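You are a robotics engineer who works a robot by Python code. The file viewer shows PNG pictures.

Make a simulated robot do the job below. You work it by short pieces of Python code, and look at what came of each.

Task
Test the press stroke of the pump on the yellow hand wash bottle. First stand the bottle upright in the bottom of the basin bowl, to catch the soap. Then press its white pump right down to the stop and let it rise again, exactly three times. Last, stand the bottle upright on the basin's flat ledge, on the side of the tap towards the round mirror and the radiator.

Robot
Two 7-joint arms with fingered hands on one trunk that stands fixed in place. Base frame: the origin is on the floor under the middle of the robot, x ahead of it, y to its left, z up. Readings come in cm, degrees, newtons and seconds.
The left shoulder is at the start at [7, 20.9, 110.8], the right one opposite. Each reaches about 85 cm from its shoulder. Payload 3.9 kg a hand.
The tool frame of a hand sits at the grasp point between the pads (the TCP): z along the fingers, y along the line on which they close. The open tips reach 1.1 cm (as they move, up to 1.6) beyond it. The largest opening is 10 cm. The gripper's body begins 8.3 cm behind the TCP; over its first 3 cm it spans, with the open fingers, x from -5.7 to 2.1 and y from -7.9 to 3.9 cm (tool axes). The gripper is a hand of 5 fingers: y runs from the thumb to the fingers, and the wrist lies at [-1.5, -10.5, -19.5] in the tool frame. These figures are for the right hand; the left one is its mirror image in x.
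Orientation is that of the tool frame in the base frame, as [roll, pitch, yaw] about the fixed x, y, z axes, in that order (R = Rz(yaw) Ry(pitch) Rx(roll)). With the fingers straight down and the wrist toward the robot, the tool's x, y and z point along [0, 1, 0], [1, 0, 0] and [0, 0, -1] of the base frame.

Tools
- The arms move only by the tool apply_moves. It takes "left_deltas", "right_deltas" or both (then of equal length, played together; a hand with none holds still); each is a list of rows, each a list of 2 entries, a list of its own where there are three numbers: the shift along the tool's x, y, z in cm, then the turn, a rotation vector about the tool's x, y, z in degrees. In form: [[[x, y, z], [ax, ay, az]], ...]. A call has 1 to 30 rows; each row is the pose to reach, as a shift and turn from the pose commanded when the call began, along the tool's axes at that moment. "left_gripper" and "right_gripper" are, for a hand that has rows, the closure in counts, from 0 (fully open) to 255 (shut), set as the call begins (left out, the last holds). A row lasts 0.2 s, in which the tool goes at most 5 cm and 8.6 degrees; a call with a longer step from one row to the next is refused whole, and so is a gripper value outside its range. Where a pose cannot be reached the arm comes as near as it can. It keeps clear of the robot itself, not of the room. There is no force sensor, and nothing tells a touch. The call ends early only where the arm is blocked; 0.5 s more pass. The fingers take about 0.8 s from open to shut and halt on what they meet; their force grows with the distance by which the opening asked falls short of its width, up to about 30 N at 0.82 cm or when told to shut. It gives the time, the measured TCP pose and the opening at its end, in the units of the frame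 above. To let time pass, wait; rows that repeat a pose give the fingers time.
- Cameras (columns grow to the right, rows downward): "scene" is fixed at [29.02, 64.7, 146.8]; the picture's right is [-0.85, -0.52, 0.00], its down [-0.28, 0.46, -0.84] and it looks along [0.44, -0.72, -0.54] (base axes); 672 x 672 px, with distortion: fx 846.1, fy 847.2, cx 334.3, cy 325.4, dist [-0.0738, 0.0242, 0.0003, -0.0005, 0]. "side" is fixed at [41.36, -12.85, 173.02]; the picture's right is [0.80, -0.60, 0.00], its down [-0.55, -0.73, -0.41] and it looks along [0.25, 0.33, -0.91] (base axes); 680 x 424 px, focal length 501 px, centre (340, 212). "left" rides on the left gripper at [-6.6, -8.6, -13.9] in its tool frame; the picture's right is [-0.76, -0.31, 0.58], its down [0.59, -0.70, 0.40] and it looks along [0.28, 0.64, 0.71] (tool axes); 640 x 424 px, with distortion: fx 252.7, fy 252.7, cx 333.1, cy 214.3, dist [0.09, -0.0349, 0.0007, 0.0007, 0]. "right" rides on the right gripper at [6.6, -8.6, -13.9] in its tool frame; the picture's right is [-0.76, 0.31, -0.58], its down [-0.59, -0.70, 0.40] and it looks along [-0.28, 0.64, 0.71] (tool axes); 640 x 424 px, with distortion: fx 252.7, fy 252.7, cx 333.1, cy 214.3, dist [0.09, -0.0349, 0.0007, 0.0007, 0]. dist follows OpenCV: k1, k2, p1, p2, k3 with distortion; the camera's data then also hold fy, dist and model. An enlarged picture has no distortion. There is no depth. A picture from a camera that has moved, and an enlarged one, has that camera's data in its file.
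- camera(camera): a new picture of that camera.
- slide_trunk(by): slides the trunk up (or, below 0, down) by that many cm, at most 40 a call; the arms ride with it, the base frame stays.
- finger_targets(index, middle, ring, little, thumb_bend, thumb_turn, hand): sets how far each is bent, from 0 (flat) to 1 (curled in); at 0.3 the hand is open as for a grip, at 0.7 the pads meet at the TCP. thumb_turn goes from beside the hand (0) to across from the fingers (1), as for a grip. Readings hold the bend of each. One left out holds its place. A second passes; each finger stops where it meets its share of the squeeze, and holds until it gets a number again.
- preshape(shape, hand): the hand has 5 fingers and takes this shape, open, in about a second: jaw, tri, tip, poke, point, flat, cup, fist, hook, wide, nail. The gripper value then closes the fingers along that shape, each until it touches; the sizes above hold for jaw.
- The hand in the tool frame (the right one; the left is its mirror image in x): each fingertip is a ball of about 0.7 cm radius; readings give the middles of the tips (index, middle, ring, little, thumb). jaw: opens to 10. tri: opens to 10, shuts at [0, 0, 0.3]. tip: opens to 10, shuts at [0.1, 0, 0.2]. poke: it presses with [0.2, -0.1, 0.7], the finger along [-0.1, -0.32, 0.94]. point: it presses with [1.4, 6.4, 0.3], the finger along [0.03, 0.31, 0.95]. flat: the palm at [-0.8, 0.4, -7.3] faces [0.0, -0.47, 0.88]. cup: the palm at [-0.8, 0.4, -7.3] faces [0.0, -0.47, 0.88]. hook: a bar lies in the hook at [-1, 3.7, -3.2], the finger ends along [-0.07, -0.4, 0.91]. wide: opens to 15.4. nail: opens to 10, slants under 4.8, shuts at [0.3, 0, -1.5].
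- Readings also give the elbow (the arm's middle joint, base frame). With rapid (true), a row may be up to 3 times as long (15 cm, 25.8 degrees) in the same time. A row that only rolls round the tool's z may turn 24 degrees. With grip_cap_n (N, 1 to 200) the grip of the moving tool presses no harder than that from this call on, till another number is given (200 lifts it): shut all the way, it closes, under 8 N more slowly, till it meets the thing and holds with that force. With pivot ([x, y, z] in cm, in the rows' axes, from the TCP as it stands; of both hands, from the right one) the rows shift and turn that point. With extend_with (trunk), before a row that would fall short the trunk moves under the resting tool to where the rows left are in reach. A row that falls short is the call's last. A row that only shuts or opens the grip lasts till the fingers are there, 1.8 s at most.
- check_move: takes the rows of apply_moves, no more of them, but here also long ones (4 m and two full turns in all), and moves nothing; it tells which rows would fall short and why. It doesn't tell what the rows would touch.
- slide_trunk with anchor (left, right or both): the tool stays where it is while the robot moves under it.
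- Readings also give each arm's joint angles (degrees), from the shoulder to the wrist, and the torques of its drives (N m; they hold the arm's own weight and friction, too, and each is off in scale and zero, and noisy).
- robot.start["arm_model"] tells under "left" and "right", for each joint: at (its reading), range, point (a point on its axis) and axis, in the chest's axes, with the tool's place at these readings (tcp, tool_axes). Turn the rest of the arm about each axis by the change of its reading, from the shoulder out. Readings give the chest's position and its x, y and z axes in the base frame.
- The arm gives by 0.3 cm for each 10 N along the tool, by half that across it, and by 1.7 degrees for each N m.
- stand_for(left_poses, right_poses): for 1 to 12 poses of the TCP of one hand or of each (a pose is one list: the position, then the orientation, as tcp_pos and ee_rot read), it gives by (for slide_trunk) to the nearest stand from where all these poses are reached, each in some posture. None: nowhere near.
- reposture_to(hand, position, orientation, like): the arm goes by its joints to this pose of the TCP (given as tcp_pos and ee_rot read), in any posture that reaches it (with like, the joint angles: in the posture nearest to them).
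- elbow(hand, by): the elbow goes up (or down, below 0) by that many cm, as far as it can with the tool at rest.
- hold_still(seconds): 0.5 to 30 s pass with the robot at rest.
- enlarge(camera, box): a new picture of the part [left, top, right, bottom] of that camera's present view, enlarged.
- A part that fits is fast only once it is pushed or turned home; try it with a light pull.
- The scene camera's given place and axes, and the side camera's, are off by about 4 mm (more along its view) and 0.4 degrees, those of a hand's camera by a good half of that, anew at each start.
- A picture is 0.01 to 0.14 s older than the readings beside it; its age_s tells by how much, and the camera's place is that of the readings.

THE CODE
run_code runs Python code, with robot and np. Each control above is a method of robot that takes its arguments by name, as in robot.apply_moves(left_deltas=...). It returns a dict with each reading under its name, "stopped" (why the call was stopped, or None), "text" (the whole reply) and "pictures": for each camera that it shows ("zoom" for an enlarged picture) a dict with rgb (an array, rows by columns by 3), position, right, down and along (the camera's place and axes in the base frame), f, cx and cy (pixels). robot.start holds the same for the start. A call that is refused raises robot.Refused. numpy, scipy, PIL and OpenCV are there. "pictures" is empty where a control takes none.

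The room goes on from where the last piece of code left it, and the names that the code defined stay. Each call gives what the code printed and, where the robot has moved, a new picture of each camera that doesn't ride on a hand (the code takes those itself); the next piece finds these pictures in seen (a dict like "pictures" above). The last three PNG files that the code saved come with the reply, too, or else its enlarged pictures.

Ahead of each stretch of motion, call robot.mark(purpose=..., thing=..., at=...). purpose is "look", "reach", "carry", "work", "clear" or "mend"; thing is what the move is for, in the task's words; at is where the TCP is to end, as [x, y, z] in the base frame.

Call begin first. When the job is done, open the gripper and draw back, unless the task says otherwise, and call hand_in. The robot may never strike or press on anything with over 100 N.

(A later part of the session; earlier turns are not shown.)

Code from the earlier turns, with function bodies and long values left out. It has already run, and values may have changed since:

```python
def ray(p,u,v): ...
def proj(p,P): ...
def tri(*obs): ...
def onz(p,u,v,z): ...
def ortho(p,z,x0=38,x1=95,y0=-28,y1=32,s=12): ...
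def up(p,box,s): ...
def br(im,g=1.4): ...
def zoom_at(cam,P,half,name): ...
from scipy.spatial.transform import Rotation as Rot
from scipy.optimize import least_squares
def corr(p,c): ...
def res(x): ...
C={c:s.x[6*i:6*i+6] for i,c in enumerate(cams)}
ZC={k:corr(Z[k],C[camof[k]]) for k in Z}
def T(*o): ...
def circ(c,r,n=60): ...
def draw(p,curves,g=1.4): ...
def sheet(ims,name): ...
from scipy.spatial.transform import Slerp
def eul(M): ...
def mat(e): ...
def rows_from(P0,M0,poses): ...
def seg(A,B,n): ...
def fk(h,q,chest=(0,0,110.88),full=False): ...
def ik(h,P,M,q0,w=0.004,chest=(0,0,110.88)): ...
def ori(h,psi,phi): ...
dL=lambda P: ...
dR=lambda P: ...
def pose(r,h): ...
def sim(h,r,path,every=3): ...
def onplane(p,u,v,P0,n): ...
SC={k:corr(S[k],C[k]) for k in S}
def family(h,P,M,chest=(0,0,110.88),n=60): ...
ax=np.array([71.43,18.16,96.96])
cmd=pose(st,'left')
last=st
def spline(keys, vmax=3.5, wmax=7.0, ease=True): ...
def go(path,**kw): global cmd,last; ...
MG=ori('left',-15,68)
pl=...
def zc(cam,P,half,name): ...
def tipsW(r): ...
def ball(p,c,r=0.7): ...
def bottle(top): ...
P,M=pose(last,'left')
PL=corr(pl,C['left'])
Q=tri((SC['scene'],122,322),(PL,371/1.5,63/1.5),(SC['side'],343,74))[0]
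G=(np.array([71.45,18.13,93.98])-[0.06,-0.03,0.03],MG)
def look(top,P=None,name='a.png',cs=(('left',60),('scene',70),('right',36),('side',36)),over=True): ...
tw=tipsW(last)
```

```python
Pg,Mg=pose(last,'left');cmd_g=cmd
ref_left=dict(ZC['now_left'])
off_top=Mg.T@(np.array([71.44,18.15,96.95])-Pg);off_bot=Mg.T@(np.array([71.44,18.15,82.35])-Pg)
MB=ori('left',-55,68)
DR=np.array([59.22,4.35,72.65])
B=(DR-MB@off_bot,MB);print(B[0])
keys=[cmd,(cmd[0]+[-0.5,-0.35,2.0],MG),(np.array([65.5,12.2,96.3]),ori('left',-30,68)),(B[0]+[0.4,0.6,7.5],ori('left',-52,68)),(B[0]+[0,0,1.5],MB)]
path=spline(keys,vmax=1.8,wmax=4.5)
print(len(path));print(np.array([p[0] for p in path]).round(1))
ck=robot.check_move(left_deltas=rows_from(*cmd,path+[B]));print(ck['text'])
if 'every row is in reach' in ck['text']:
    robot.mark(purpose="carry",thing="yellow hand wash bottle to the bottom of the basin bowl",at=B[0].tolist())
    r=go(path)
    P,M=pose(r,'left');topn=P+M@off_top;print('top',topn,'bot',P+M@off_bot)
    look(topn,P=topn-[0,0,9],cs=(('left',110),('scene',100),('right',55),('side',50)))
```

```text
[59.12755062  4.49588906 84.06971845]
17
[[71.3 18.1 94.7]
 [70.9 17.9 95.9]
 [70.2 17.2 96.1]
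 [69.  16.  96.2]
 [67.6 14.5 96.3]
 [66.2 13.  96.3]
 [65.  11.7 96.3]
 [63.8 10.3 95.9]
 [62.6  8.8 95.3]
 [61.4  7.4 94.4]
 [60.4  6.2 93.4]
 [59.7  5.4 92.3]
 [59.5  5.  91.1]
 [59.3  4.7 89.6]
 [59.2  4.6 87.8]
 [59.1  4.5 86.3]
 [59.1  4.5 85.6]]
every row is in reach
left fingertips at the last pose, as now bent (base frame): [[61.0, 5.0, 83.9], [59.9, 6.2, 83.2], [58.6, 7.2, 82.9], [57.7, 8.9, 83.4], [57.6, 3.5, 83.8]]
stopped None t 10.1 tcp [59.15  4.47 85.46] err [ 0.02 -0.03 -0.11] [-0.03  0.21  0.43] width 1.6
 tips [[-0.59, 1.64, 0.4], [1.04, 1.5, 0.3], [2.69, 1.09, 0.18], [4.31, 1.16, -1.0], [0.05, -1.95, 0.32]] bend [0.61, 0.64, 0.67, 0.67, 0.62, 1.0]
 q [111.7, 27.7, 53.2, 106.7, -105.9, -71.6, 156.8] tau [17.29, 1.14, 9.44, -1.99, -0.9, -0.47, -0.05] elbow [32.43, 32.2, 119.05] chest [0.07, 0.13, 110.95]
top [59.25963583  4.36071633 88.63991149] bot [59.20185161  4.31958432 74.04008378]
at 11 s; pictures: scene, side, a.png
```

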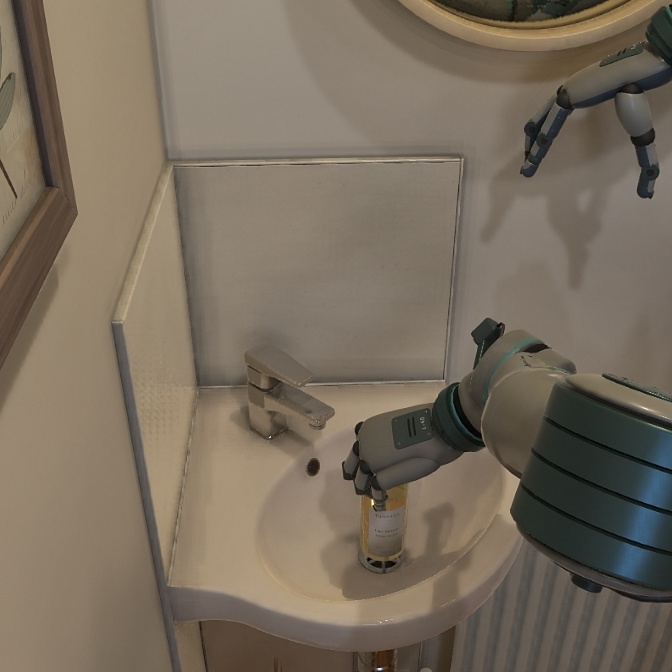

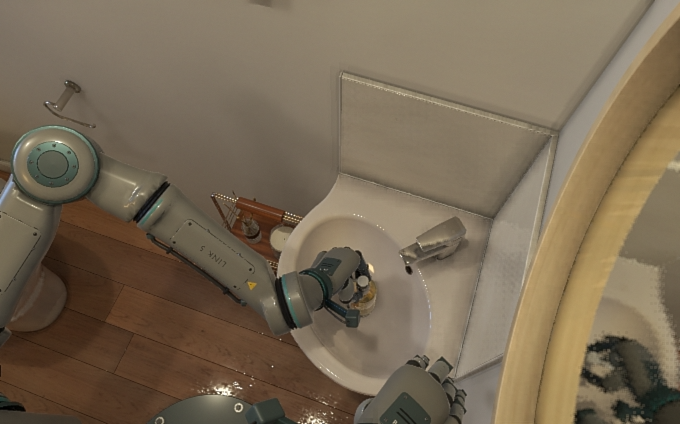

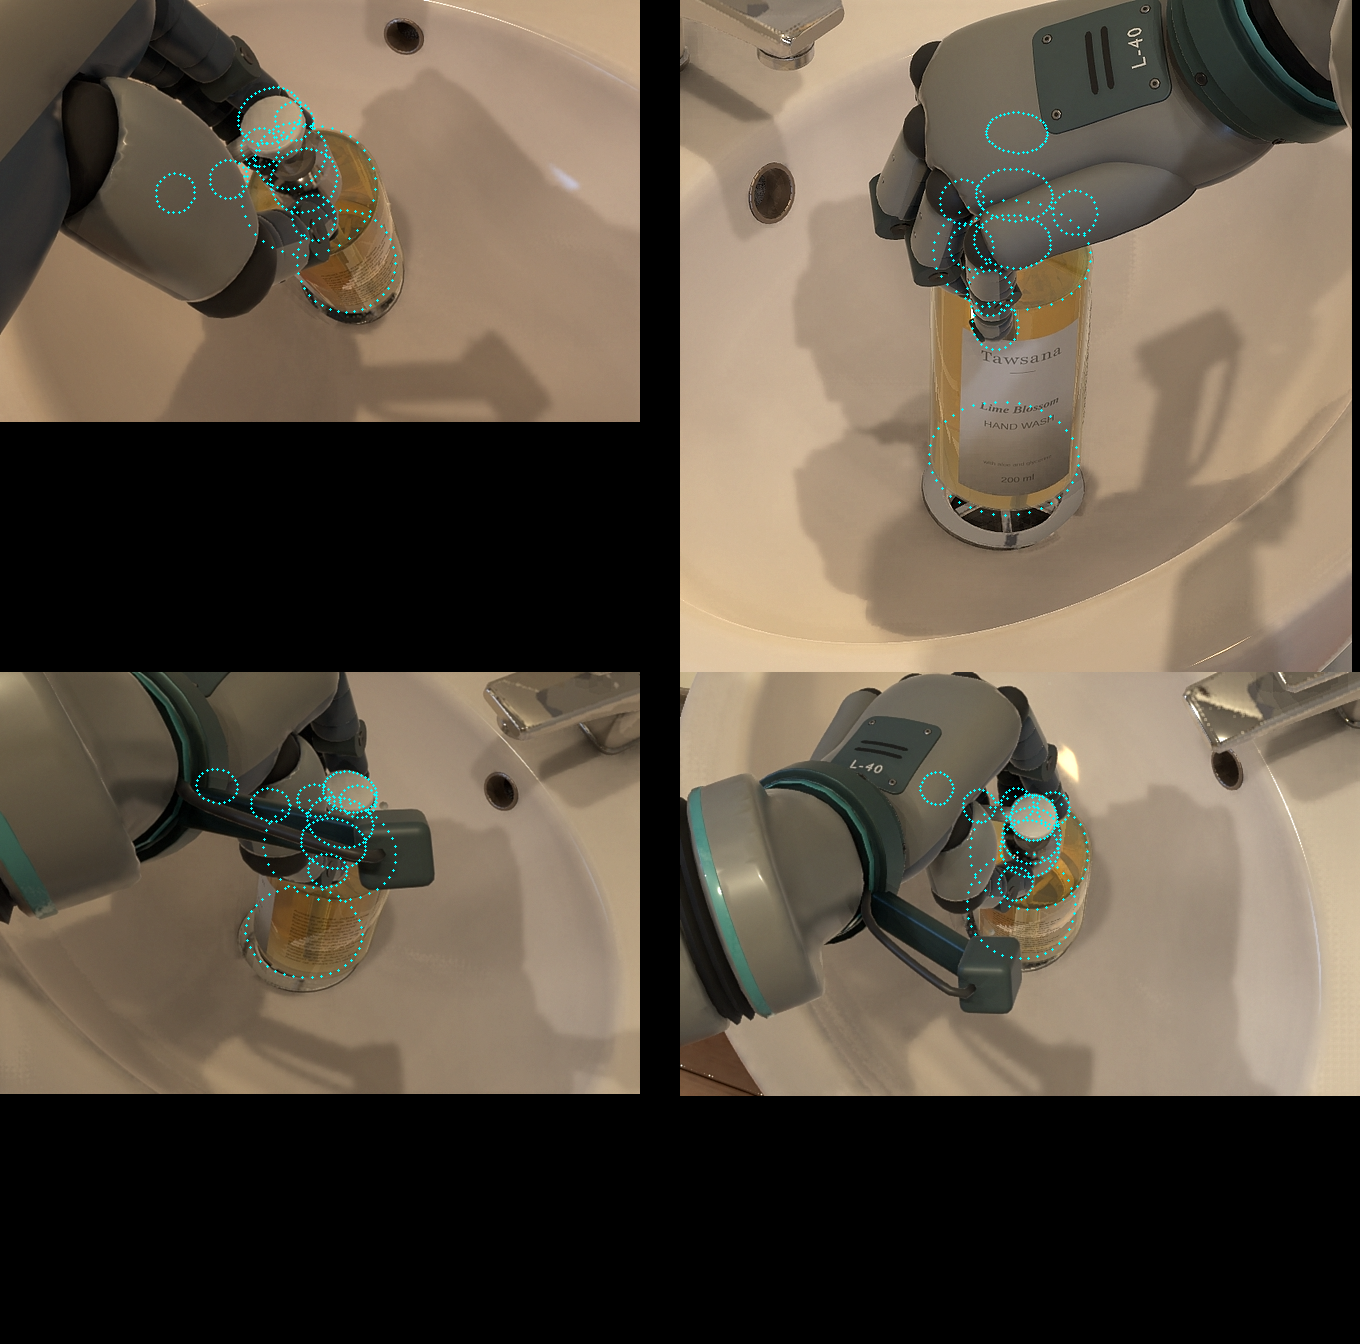

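```python
Pb=np.array([59.2,4.32,75.5]);ims=[]
for cam,h in (('scene',56),('right',36),('side',36),('left',50)):
    z=zc(cam,Pb,h,'h_'+cam);ims.append(draw(z,[circ([59.22,4.35,72.65],2.8,40)],1.5))
sheet(ims,'a.png')
```

```text
at 11 s; pictures: a.png
```

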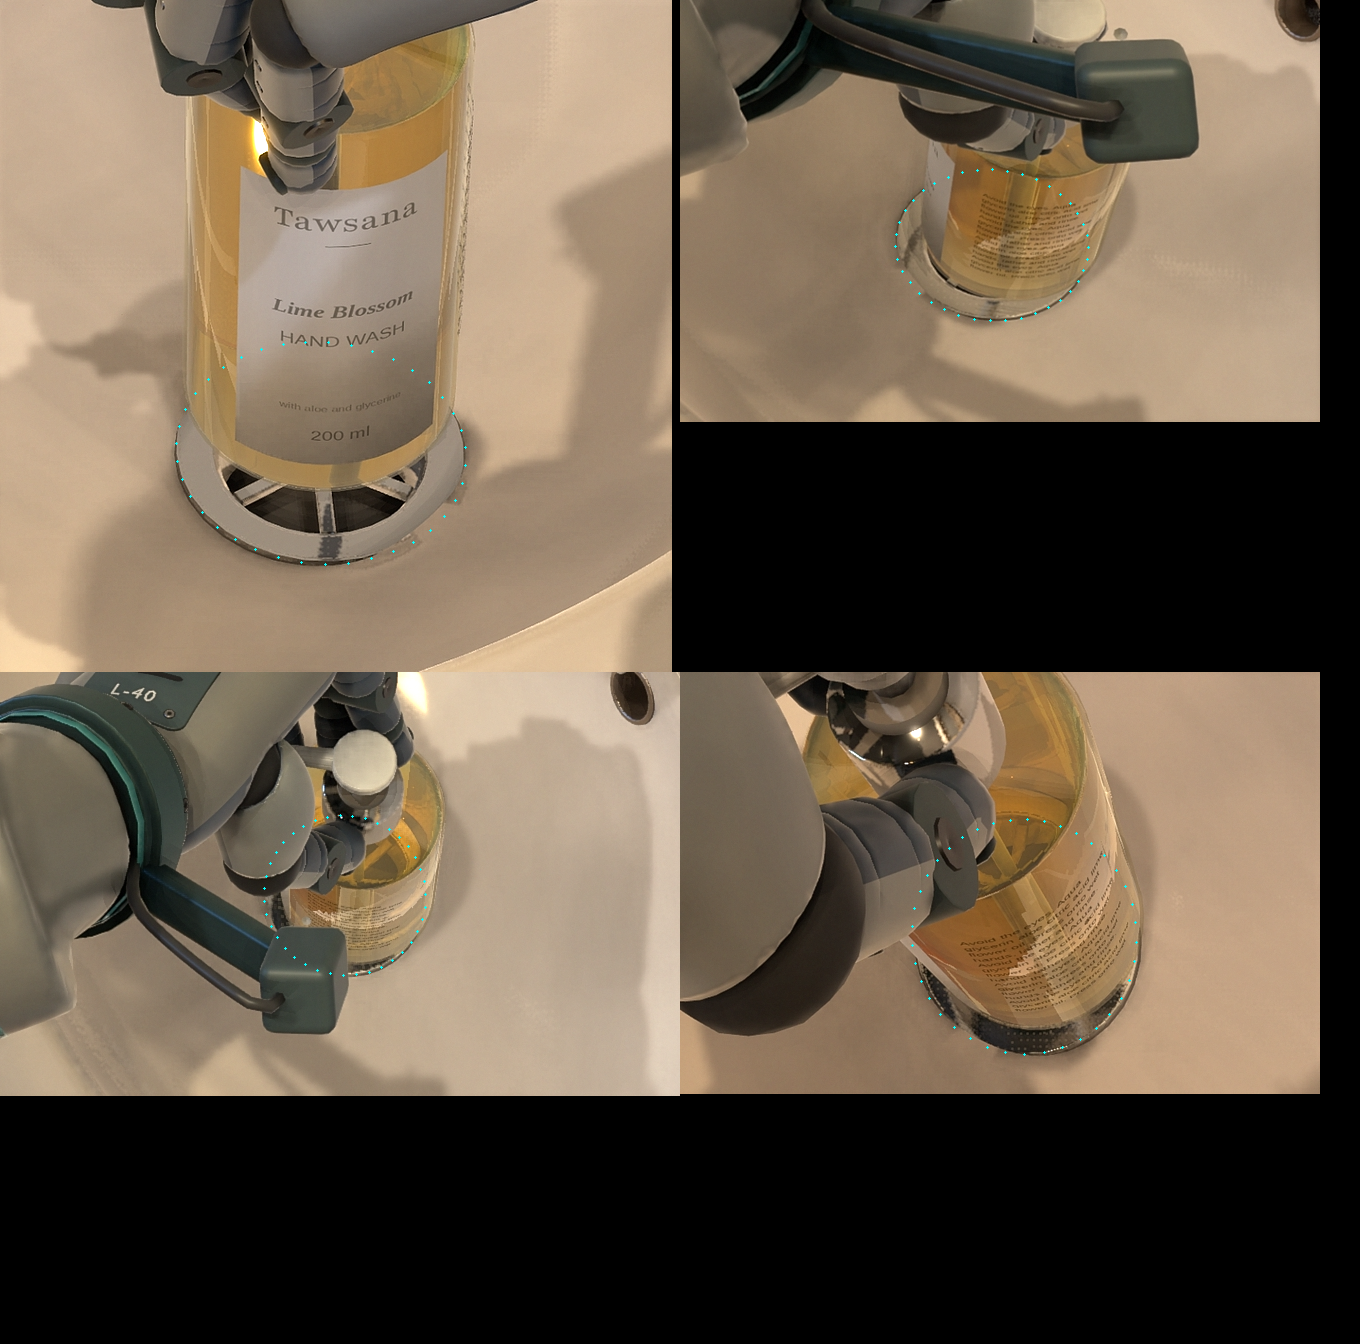

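```python
def bp(ang,z,r=2.63):return np.array([r*np.cos(np.radians(ang)),r*np.sin(np.radians(ang)),z-82.35])
FP={'TL':bp(121,90.57),'BL':bp(121,83.17),'TR':bp(211,90.57),'BR':bp(211,83.15),'top':np.array([0,0,14.6])}
def fitb(ob,x0):
    def f(x):
        R=Rot.from_rotvec(np.radians([x[3],x[4],0])).as_matrix()@Rot.from_euler('z',x[5],degrees=True).as_matrix()
        return np.concatenate([proj(ZC[k],x[:3]+R@FP[n])[0]-[u,v] for k,n,u,v in ob])
    s=least_squares(f,x0);x=s.x
    R=Rot.from_rotvec(np.radians([x[3],x[4],0])).as_matrix()
    print('base',x[:3].round(2),'tilt',x[3:5].round(2),'yaw',x[5].round(1),'top',(x[:3]+R@FP['top']).round(2),'res',s.fun.round(1));return x,R
x,R=fitb([('h_scene','TL',241,167),('h_scene','TR',446,153),('h_scene','BL',236,442),('h_scene','BR',432,437),('h_side','top',364,759-672),('h_right','BR',942-680,262),('h_right','TR',955-680,160)],np.array([59.2,4.3,74,0,0,-40.]))
def bot2(x,R):return [x[:3]+circ([0,0,h],r,40)@R.T for h,r in ((0.1,2.55),(9.4,2.6),(14.55,.96))]
sheet([draw(ZC['h_'+c],bot2(x,R),1.5) for c in ('scene','right','side','left')],'a.png')
```

```text
base [59.43  4.02 73.86] tilt [-1.71 -0.39] yaw -40.9 top [59.33  4.45 88.45] res [-1.2 -0.4 -1.3  1.4 -0.7  1.3 -0.9 -5.2  0.2  1.3 -4.5  2.1 -0.7  2.9]
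at 11 s; pictures: a.png
```

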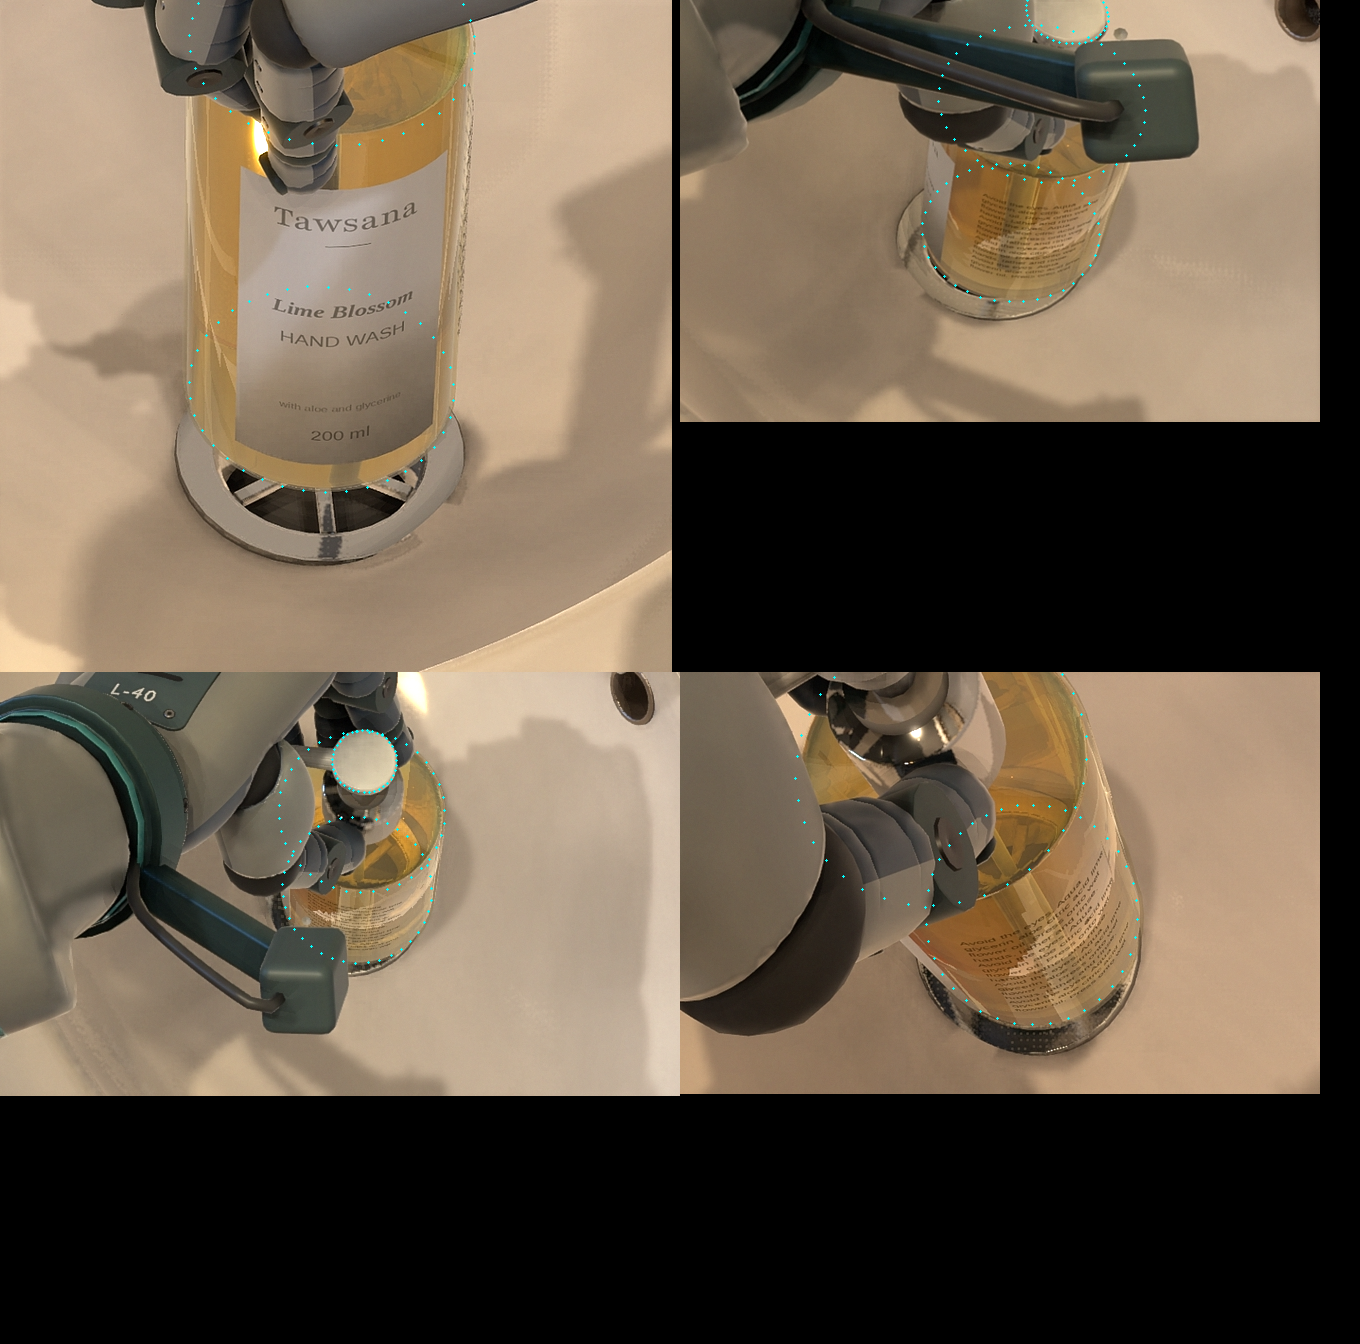

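```python
Rc=Rot.from_rotvec(np.radians([1.6,0.35,0])).as_matrix()
base=x[:3].copy();tgt=np.array([59.22,4.35,72.55])
B=(tgt+Rc@(cmd[0]-base),Rc@cmd[1]);print(B[0])
path=[(B[0]+[0,0,0.8],B[1]),(B[0]+[0,0,0.3],B[1]),B]
r=go(path)
Pb=np.array([59.2,4.32,75.5]);ims=[]
for cam,h in (('scene',56),('right',36),('side',36),('left',50)):
    z=zc(cam,Pb,h,'h_'+cam);ims.append(draw(z,bot2(np.array([59.22,4.35,72.65]),np.eye(3)),1.5))
sheet(ims,'a.png')
```

```text
[58.98714264  4.50346535 84.26853557]
stopped None t 11.9 tcp [59.01  4.53 84.29] err [0.02 0.03 0.02] [-0.05  0.05 -0.08] width 1.69
 tips [[-0.59, 1.64, 0.4], [1.04, 1.5, 0.3], [2.69, 1.09, 0.18], [4.31, 1.16, -1.0], [-0.02, -1.8, 0.31]] bend [0.61, 0.64, 0.67, 0.67, 0.62, 1.0]
 q [110.8, 26.3, 52.3, 105.9, -106.6, -72.0, 157.1] tau [14.9, 0.85, 7.73, -1.5, -0.62, -0.27, -0.09] elbow [32.58, 31.66, 118.62] chest [0.03, 0.14, 110.96]
at 12 s; pictures: scene, side, a.png
```

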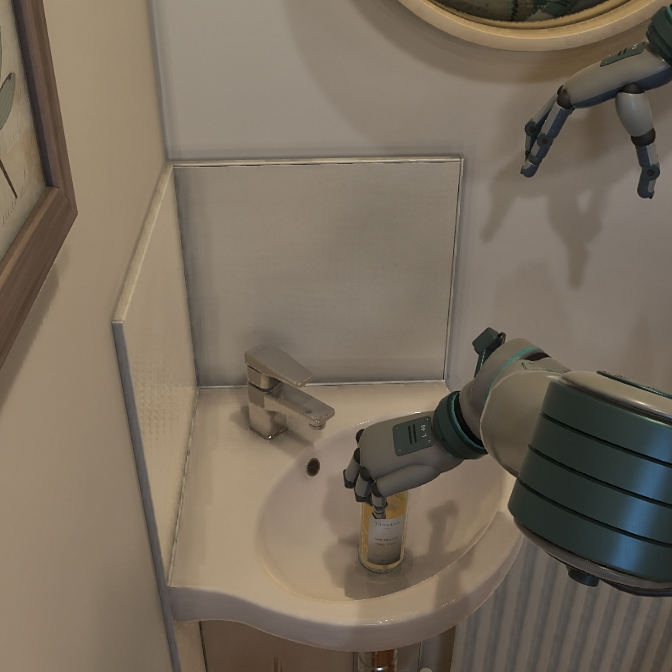

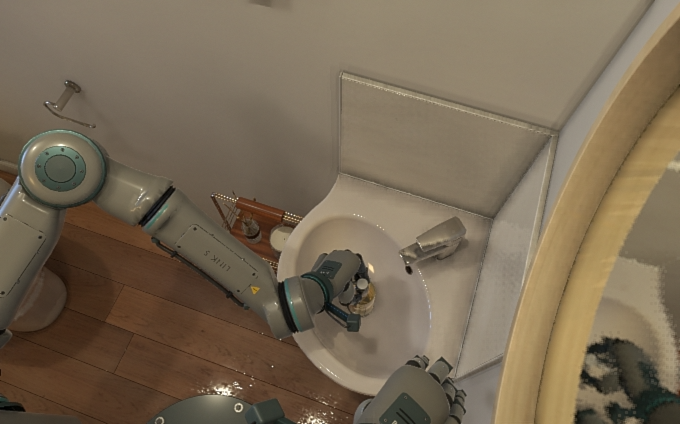

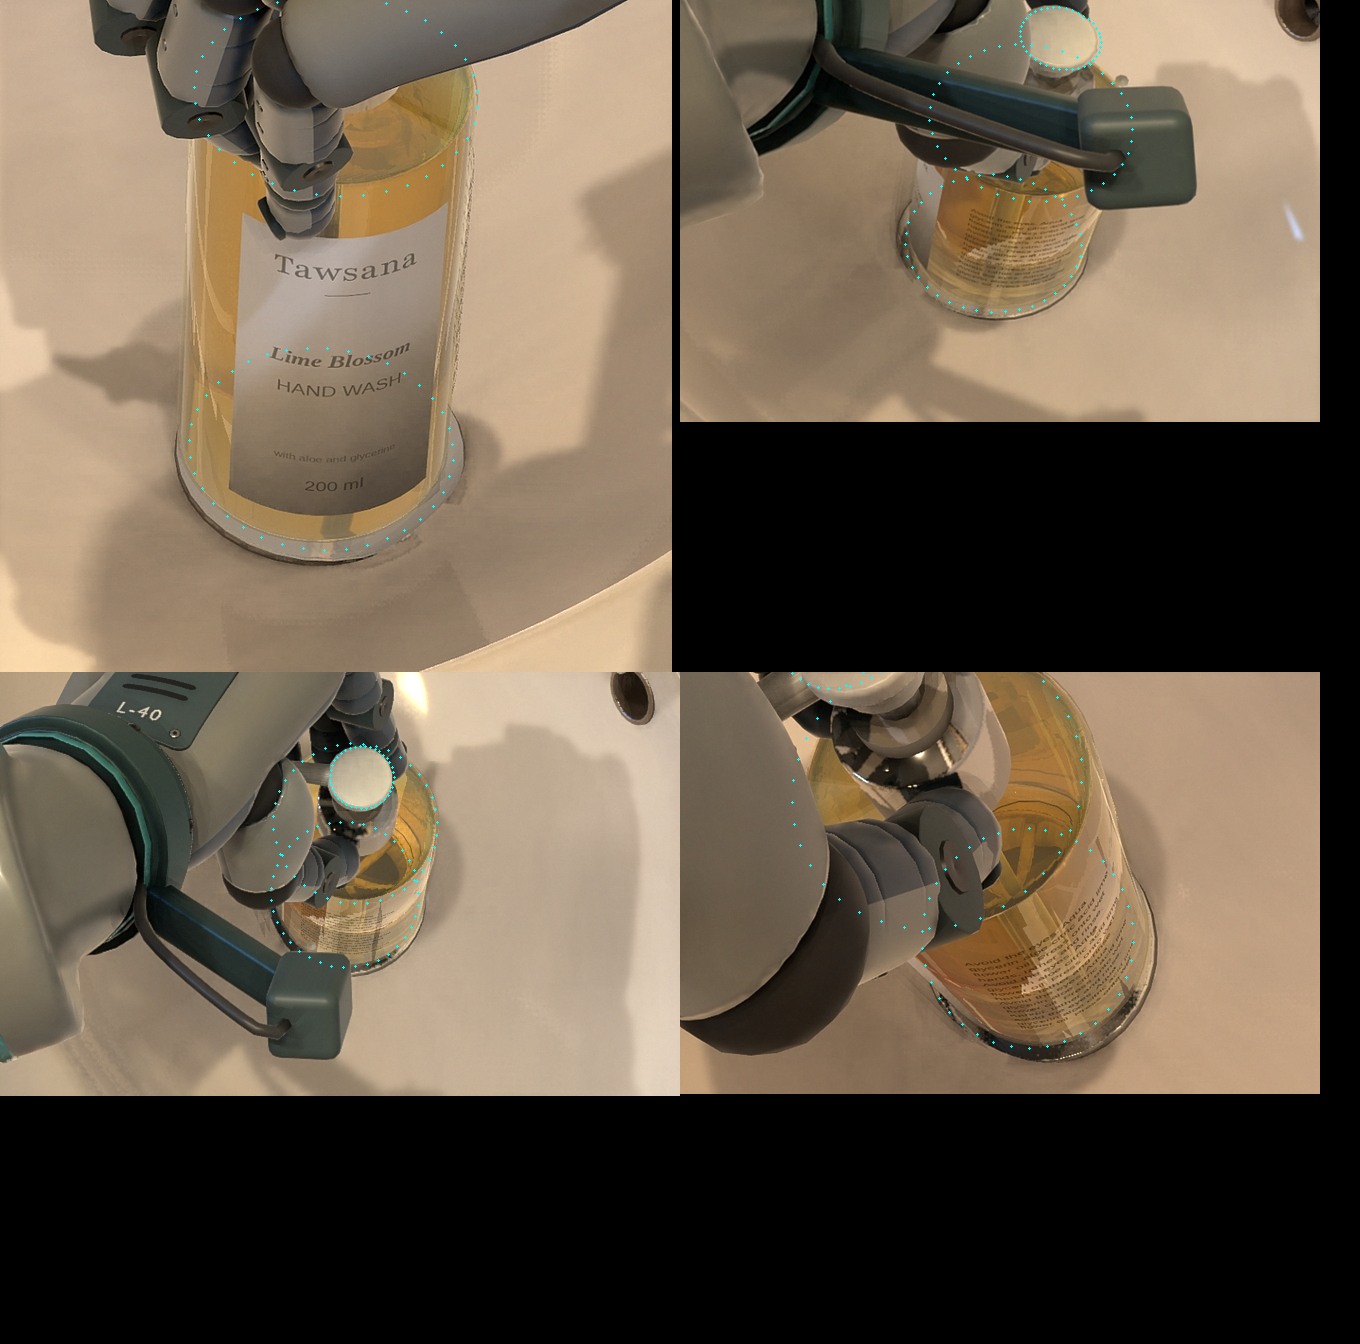

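```python
Bcmd=cmd
fdir=np.array([0.1,-0.32,0.94]);fdir/=np.linalg.norm(fdir);ptip=np.array([-0.2,-0.1,0.7])
d=MB@fdir;axv=np.cross(d,[0,0,-1.]);MP=Rot.from_rotvec(axv/np.linalg.norm(axv)*np.arccos(-d[2])).as_matrix()@MB
print(MP.round(2),eul(MP))
TOP=np.array([59.25,4.35,87.27])
H=(TOP+[0,0,2.8]-MP@ptip,MP)
keys=[cmd,(cmd[0]+[-0.4,0.55,3.2],cmd[1]),(cmd[0]+[-0.4,0.4,5.5],Slerp([0,1],Rot.from_matrix([cmd[1],MP]))(0.45).as_matrix()),H]
path=spline(keys,vmax=2.0,wmax=6.5);print(len(path),np.array([p[0] for p in path]).round(1))
ck=robot.check_move(left_deltas=rows_from(*cmd,path+[(H[0]-[0,0,4.5],MP)]));print(ck['text'])
sim('left',last,path+[(H[0]-[0,0,4.5],MP)])
if 'every row is in reach' in ck['text']:
    robot.mark(purpose="clear",thing="yellow hand wash bottle, standing in the bowl",at=H[0].tolist())
    r=go([cmd],left_gripper=140)
    r=go(path)
    look(TOP,P=TOP-[0,0,5],cs=(('left',90),('scene',100),('right',50),('side',40)))
```

```text
[[-0.5   0.8   0.33]
 [ 0.86  0.51  0.08]
 [-0.1   0.32 -0.94]] [161.20011484   5.75072215 120.40703605]
8 [[58.9  4.7 84.9]
 [58.7  4.9 86.2]
 [58.6  5.1 87.7]
 [58.6  5.  89. ]
 [58.6  4.9 89.9]
 [58.7  4.7 90.5]
 [58.9  4.6 90.7]
 [59.   4.5 90.7]]
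every row is in reach
left fingertips at the last pose, as now bent (base frame): [[60.7, 4.9, 86.4], [59.7, 6.3, 86.3], [58.5, 7.4, 86.2], [57.4, 8.8, 87.2], [57.6, 3.7, 85.3]]
3 [ 115.   28.   53.  109. -102.  -74.  155.] 0.0 elbow [ 32.  32. 121.] wall 59.0 wrist [ 45.   5. 105.]
6 [120.  18.  52. 107. -95. -89. 158.] 0.0 elbow [ 32.  28. 123.] wall 54.0 wrist [ 44.   1. 106.]
9 [115.  11.  48. 103. -98. -93. 163.] 0.0 elbow [ 34.  24. 121.] wall 51.0 wrist [ 43.  -1. 101.]
stopped None t 13.0 tcp [58.99  4.61 84.13] err [ 0.    0.11 -0.14] [ 0.19 -0.12 -0.08] width 4.53
 tips [[-0.63, 3.0, 0.43], [1.06, 2.93, 0.42], [2.75, 2.98, 0.11], [4.23, 3.12, -1.22], [0.06, -3.12, 0.34]] bend [0.52, 0.52, 0.52, 0.52, 0.53, 1.0]
 q [110.6, 26.2, 52.2, 105.8, -106.8, -71.9, 157.3] tau [15.71, 0.8, 8.4, -1.8, -0.73, -0.35, -0.11] elbow [32.82, 31.64, 118.85] chest [0.04, 0.14, 110.95]
stopped None t 15.1 tcp [58.97  4.53 90.66] err [-0.03  0.01 -0.08] [ 0.32 -0.04  0.01] width 4.52
 tips [[-0.63, 3.0, 0.43], [1.06, 2.93, 0.42], [2.75, 2.98, 0.11], [4.23, 3.12, -1.22], [0.06, -3.12, 0.34]] bend [0.52, 0.52, 0.52, 0.52, 0.53, 1.0]
 q [119.8, 13.7, 51.0, 105.1, -93.3, -94.1, 158.9] tau [15.07, 2.05, 7.38, -3.59, -0.82, -0.55, -0.11] elbow [32.87, 25.45, 123.41] chest [0.04, 0.14, 110.94]
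at 15 s; pictures: scene, side, a.png
```

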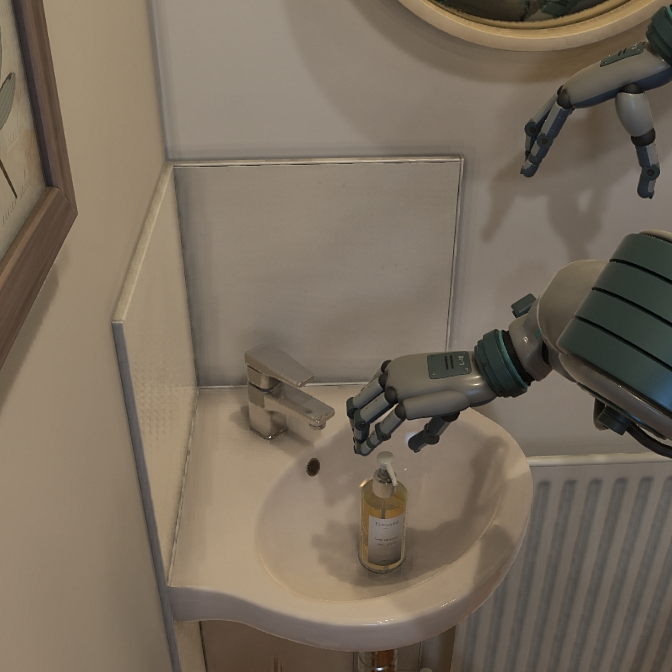

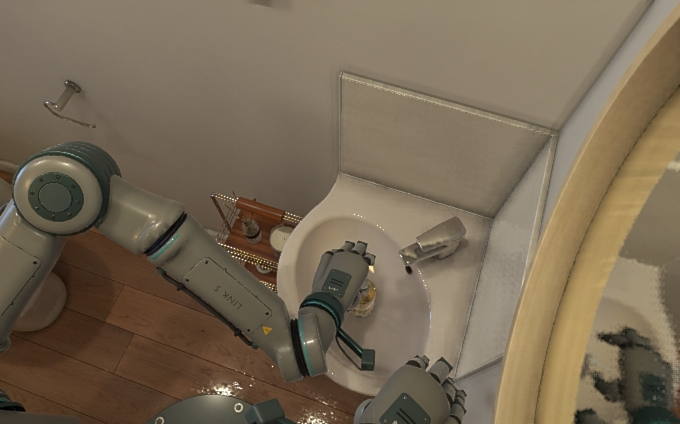

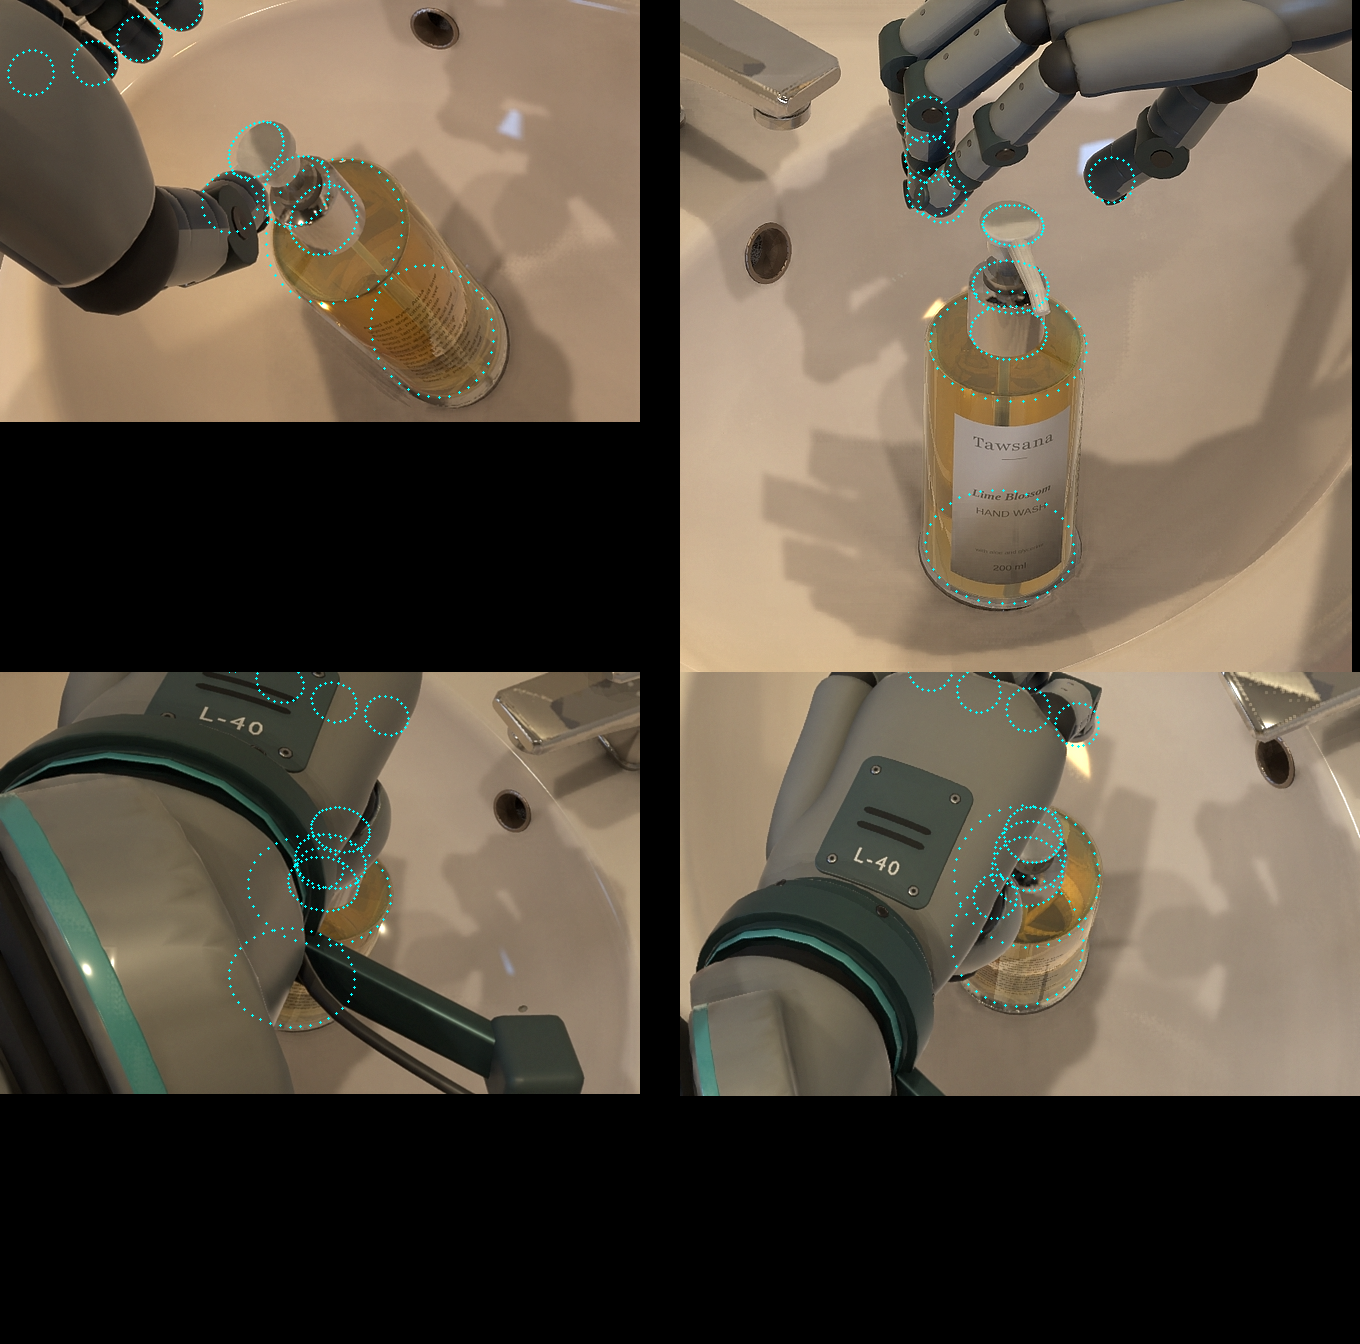

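```python
zc('scene',TOP-[0,0,2],56,'rest_scene');zc('left',TOP-[0,0,1.5],36,'rest_left')
robot.mark(purpose="reach",thing="white pump of the hand wash bottle",at=(TOP-MP@ptip).tolist())
r=robot.preshape(shape='poke',hand='left');last=r;print(r['text']);print(tipsW(r).round(2))
zc('scene',TOP-[0,0,0],56,'pk_scene');zc('left',TOP+[0,0,1.5],50,'pk_left')
tw=tipsW(r)
sheet([draw(ZC['rest_scene'],[],1.5),draw(ZC['pk_scene'],[ball(ZC['pk_scene'],tw[0])],1.5),draw(ZC['rest_left'],[],1.5),draw(ZC['pk_left'],[ball(ZC['pk_left'],tw[0])],1.5)],'a.png')
```

```text
time: 16.7
left_tcp_pos: [58.97, 4.51, 90.64]
left_ee_rot: [161.2, 5.6, 120.5]
left_width: 0.0
left_shape: poke
left_bend: [0.71, 0.89, 0.89, 0.91, 1.0, 0.94]
left_fingertips: [[-0.22, 0.61, 0.1], [0.9, -1.0, -2.91], [2.44, -1.34, -3.25], [3.81, -1.37, -4.1], [-1.13, -0.02, -3.55]]
left_joint angles: [119.8, 13.7, 51.0, 105.0, -93.3, -94.1, 158.9]
left_joint torques: [15.45, 2.07, 7.13, -3.22, -0.81, -0.57, -0.11]
left_elbow: [32.87, 25.45, 123.41]
right_tcp_pos: [47.71, -13.73, 115.14]
right_ee_rot: [-180.0, 0.0, 97.2]
right_width: 10.0
right_shape: jaw
right_bend: [0.3, 0.3, 0.3, 0.3, 0.3, 0.98]
right_fingertips: [[0.62, 5.5, 0.0], [-1.09, 5.66, 0.4], [-2.78, 5.72, 0.04], [-4.31, 5.28, -2.14], [-0.02, -5.74, 0.26]]
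right_joint angles: [169.6, 45.0, 42.3, 115.2, -44.5, -74.1, 66.8]
right_joint torques: [9.4, -3.76, 4.95, -6.12, -0.45, 0.35, 0.08]
right_elbow: [13.12, -39.88, 131.91]
trunk travel left (down, up): [-75.0, 9.0]
chest position: [0.04, 0.14, 110.94]
chest axes: [[1.0, 0.0, 0.0], [0.0, 1.0, 0.0], [0.0, 0.0, 1.0]]
[[59.6   4.64 90.76]
 [56.77  4.53 92.97]
 [55.61  5.65 93.03]
 [54.62  6.74 93.69]
 [58.37  3.23 94.09]]
at 17 s; pictures: scene, side, a.png
```

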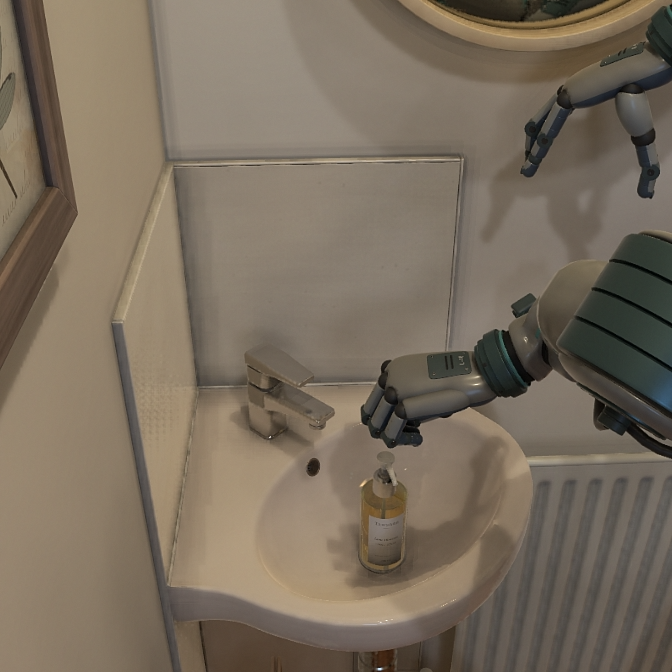

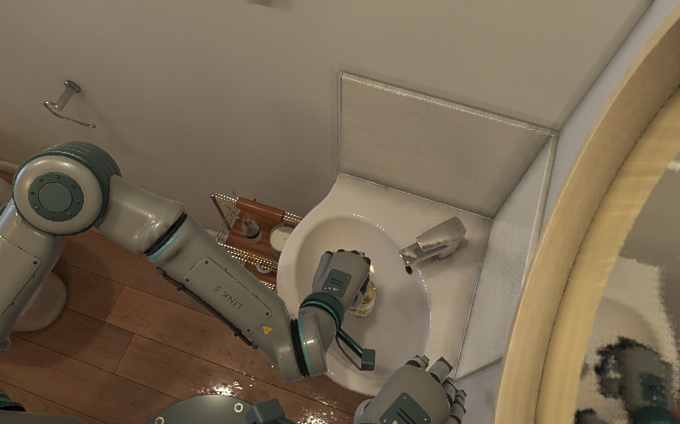

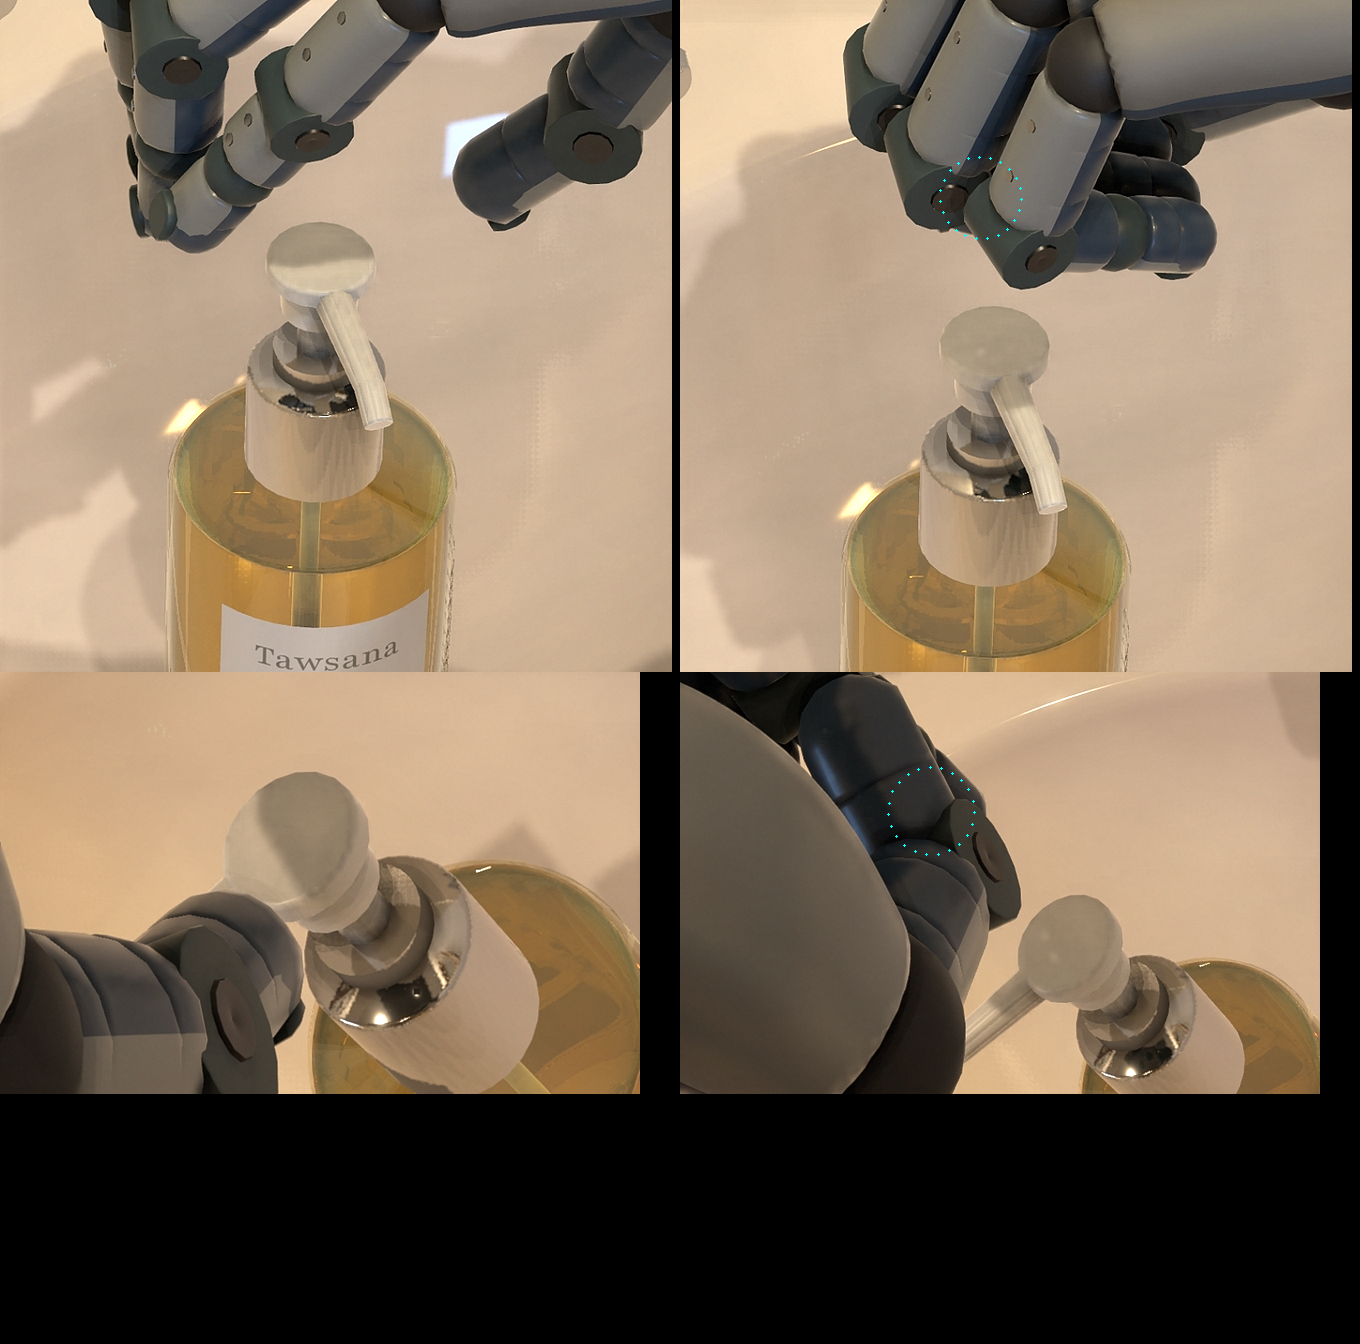

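```python
tp=tri((ZC['rest_scene'],321,257),(ZC['rest_left'],294,835-672));print(tp)
print(onz(ZC['rest_scene'],321,257,87.27),onz(ZC['rest_left'],294,835-672,87.27))
TOP=np.array([59.27,4.32,87.28])
ctc=np.array([-0.215,0.43,0.25])   # centre of the finger's rounded end, tool frame
P,M=pose(last,'left');now=P+M@ctc-[0,0,0.7];print(now)
T0=(cmd[0]+(TOP-now),MP)   # commanded pose at first touch
path=[(np.array([T0[0][0],T0[0][1],T0[0][2]+dz]),MP) for dz in (1.9,1.0,0.5)]
r=go(path)
def pk(name='a.png'):
    tw=tipsW(last)
    a=zc('scene',TOP-[0,0,1.5],56,'pk_scene');b=zc('left',TOP-[0,0,1],36,'pk_left')
    c=zc('scene',TOP-[0,0,7],100,'pk_scene2');d=zc('side',TOP-[0,0,4],36,'pk_side')
    sheet([draw(a,[ball(a,tw[0])],1.6),draw(c,[],1.5),draw(b,[ball(b,tw[0])],1.7),draw(d,[],1.5)],name)
    print('tip',tw[0].round(2))
pk()
```

```text
(array([59.43,  4.09, 87.11]), [0.06, 0.06])
[59.42  4.22 87.27] [59.27  3.96 87.27]
[59.50361041  4.56487529 89.86336039]
stopped None t 17.6 tcp [58.8   4.29 88.6 ] err [ 0.03  0.02 -0.06] [ 0.18 -0.01  0.  ] width 0.0
 tips [[-0.38, 0.2, -0.01], [0.84, -1.11, -3.13], [2.28, -1.74, -4.16], [3.43, -1.59, -4.84], [-0.75, -0.3, -3.92]] bend [0.73, 0.91, 0.94, 0.96, 1.0, 1.0]
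 q [117.9, 11.9, 49.5, 104.3, -94.8, -93.3, 161.2] tau [15.5, 2.06, 7.24, -3.22, -0.87, -0.61, -0.06] elbow [33.3, 24.96, 122.56] chest [0.04, 0.14, 110.94]
tip [59.15  4.06 88.71]
at 18 s; pictures: scene, side, a.png
```

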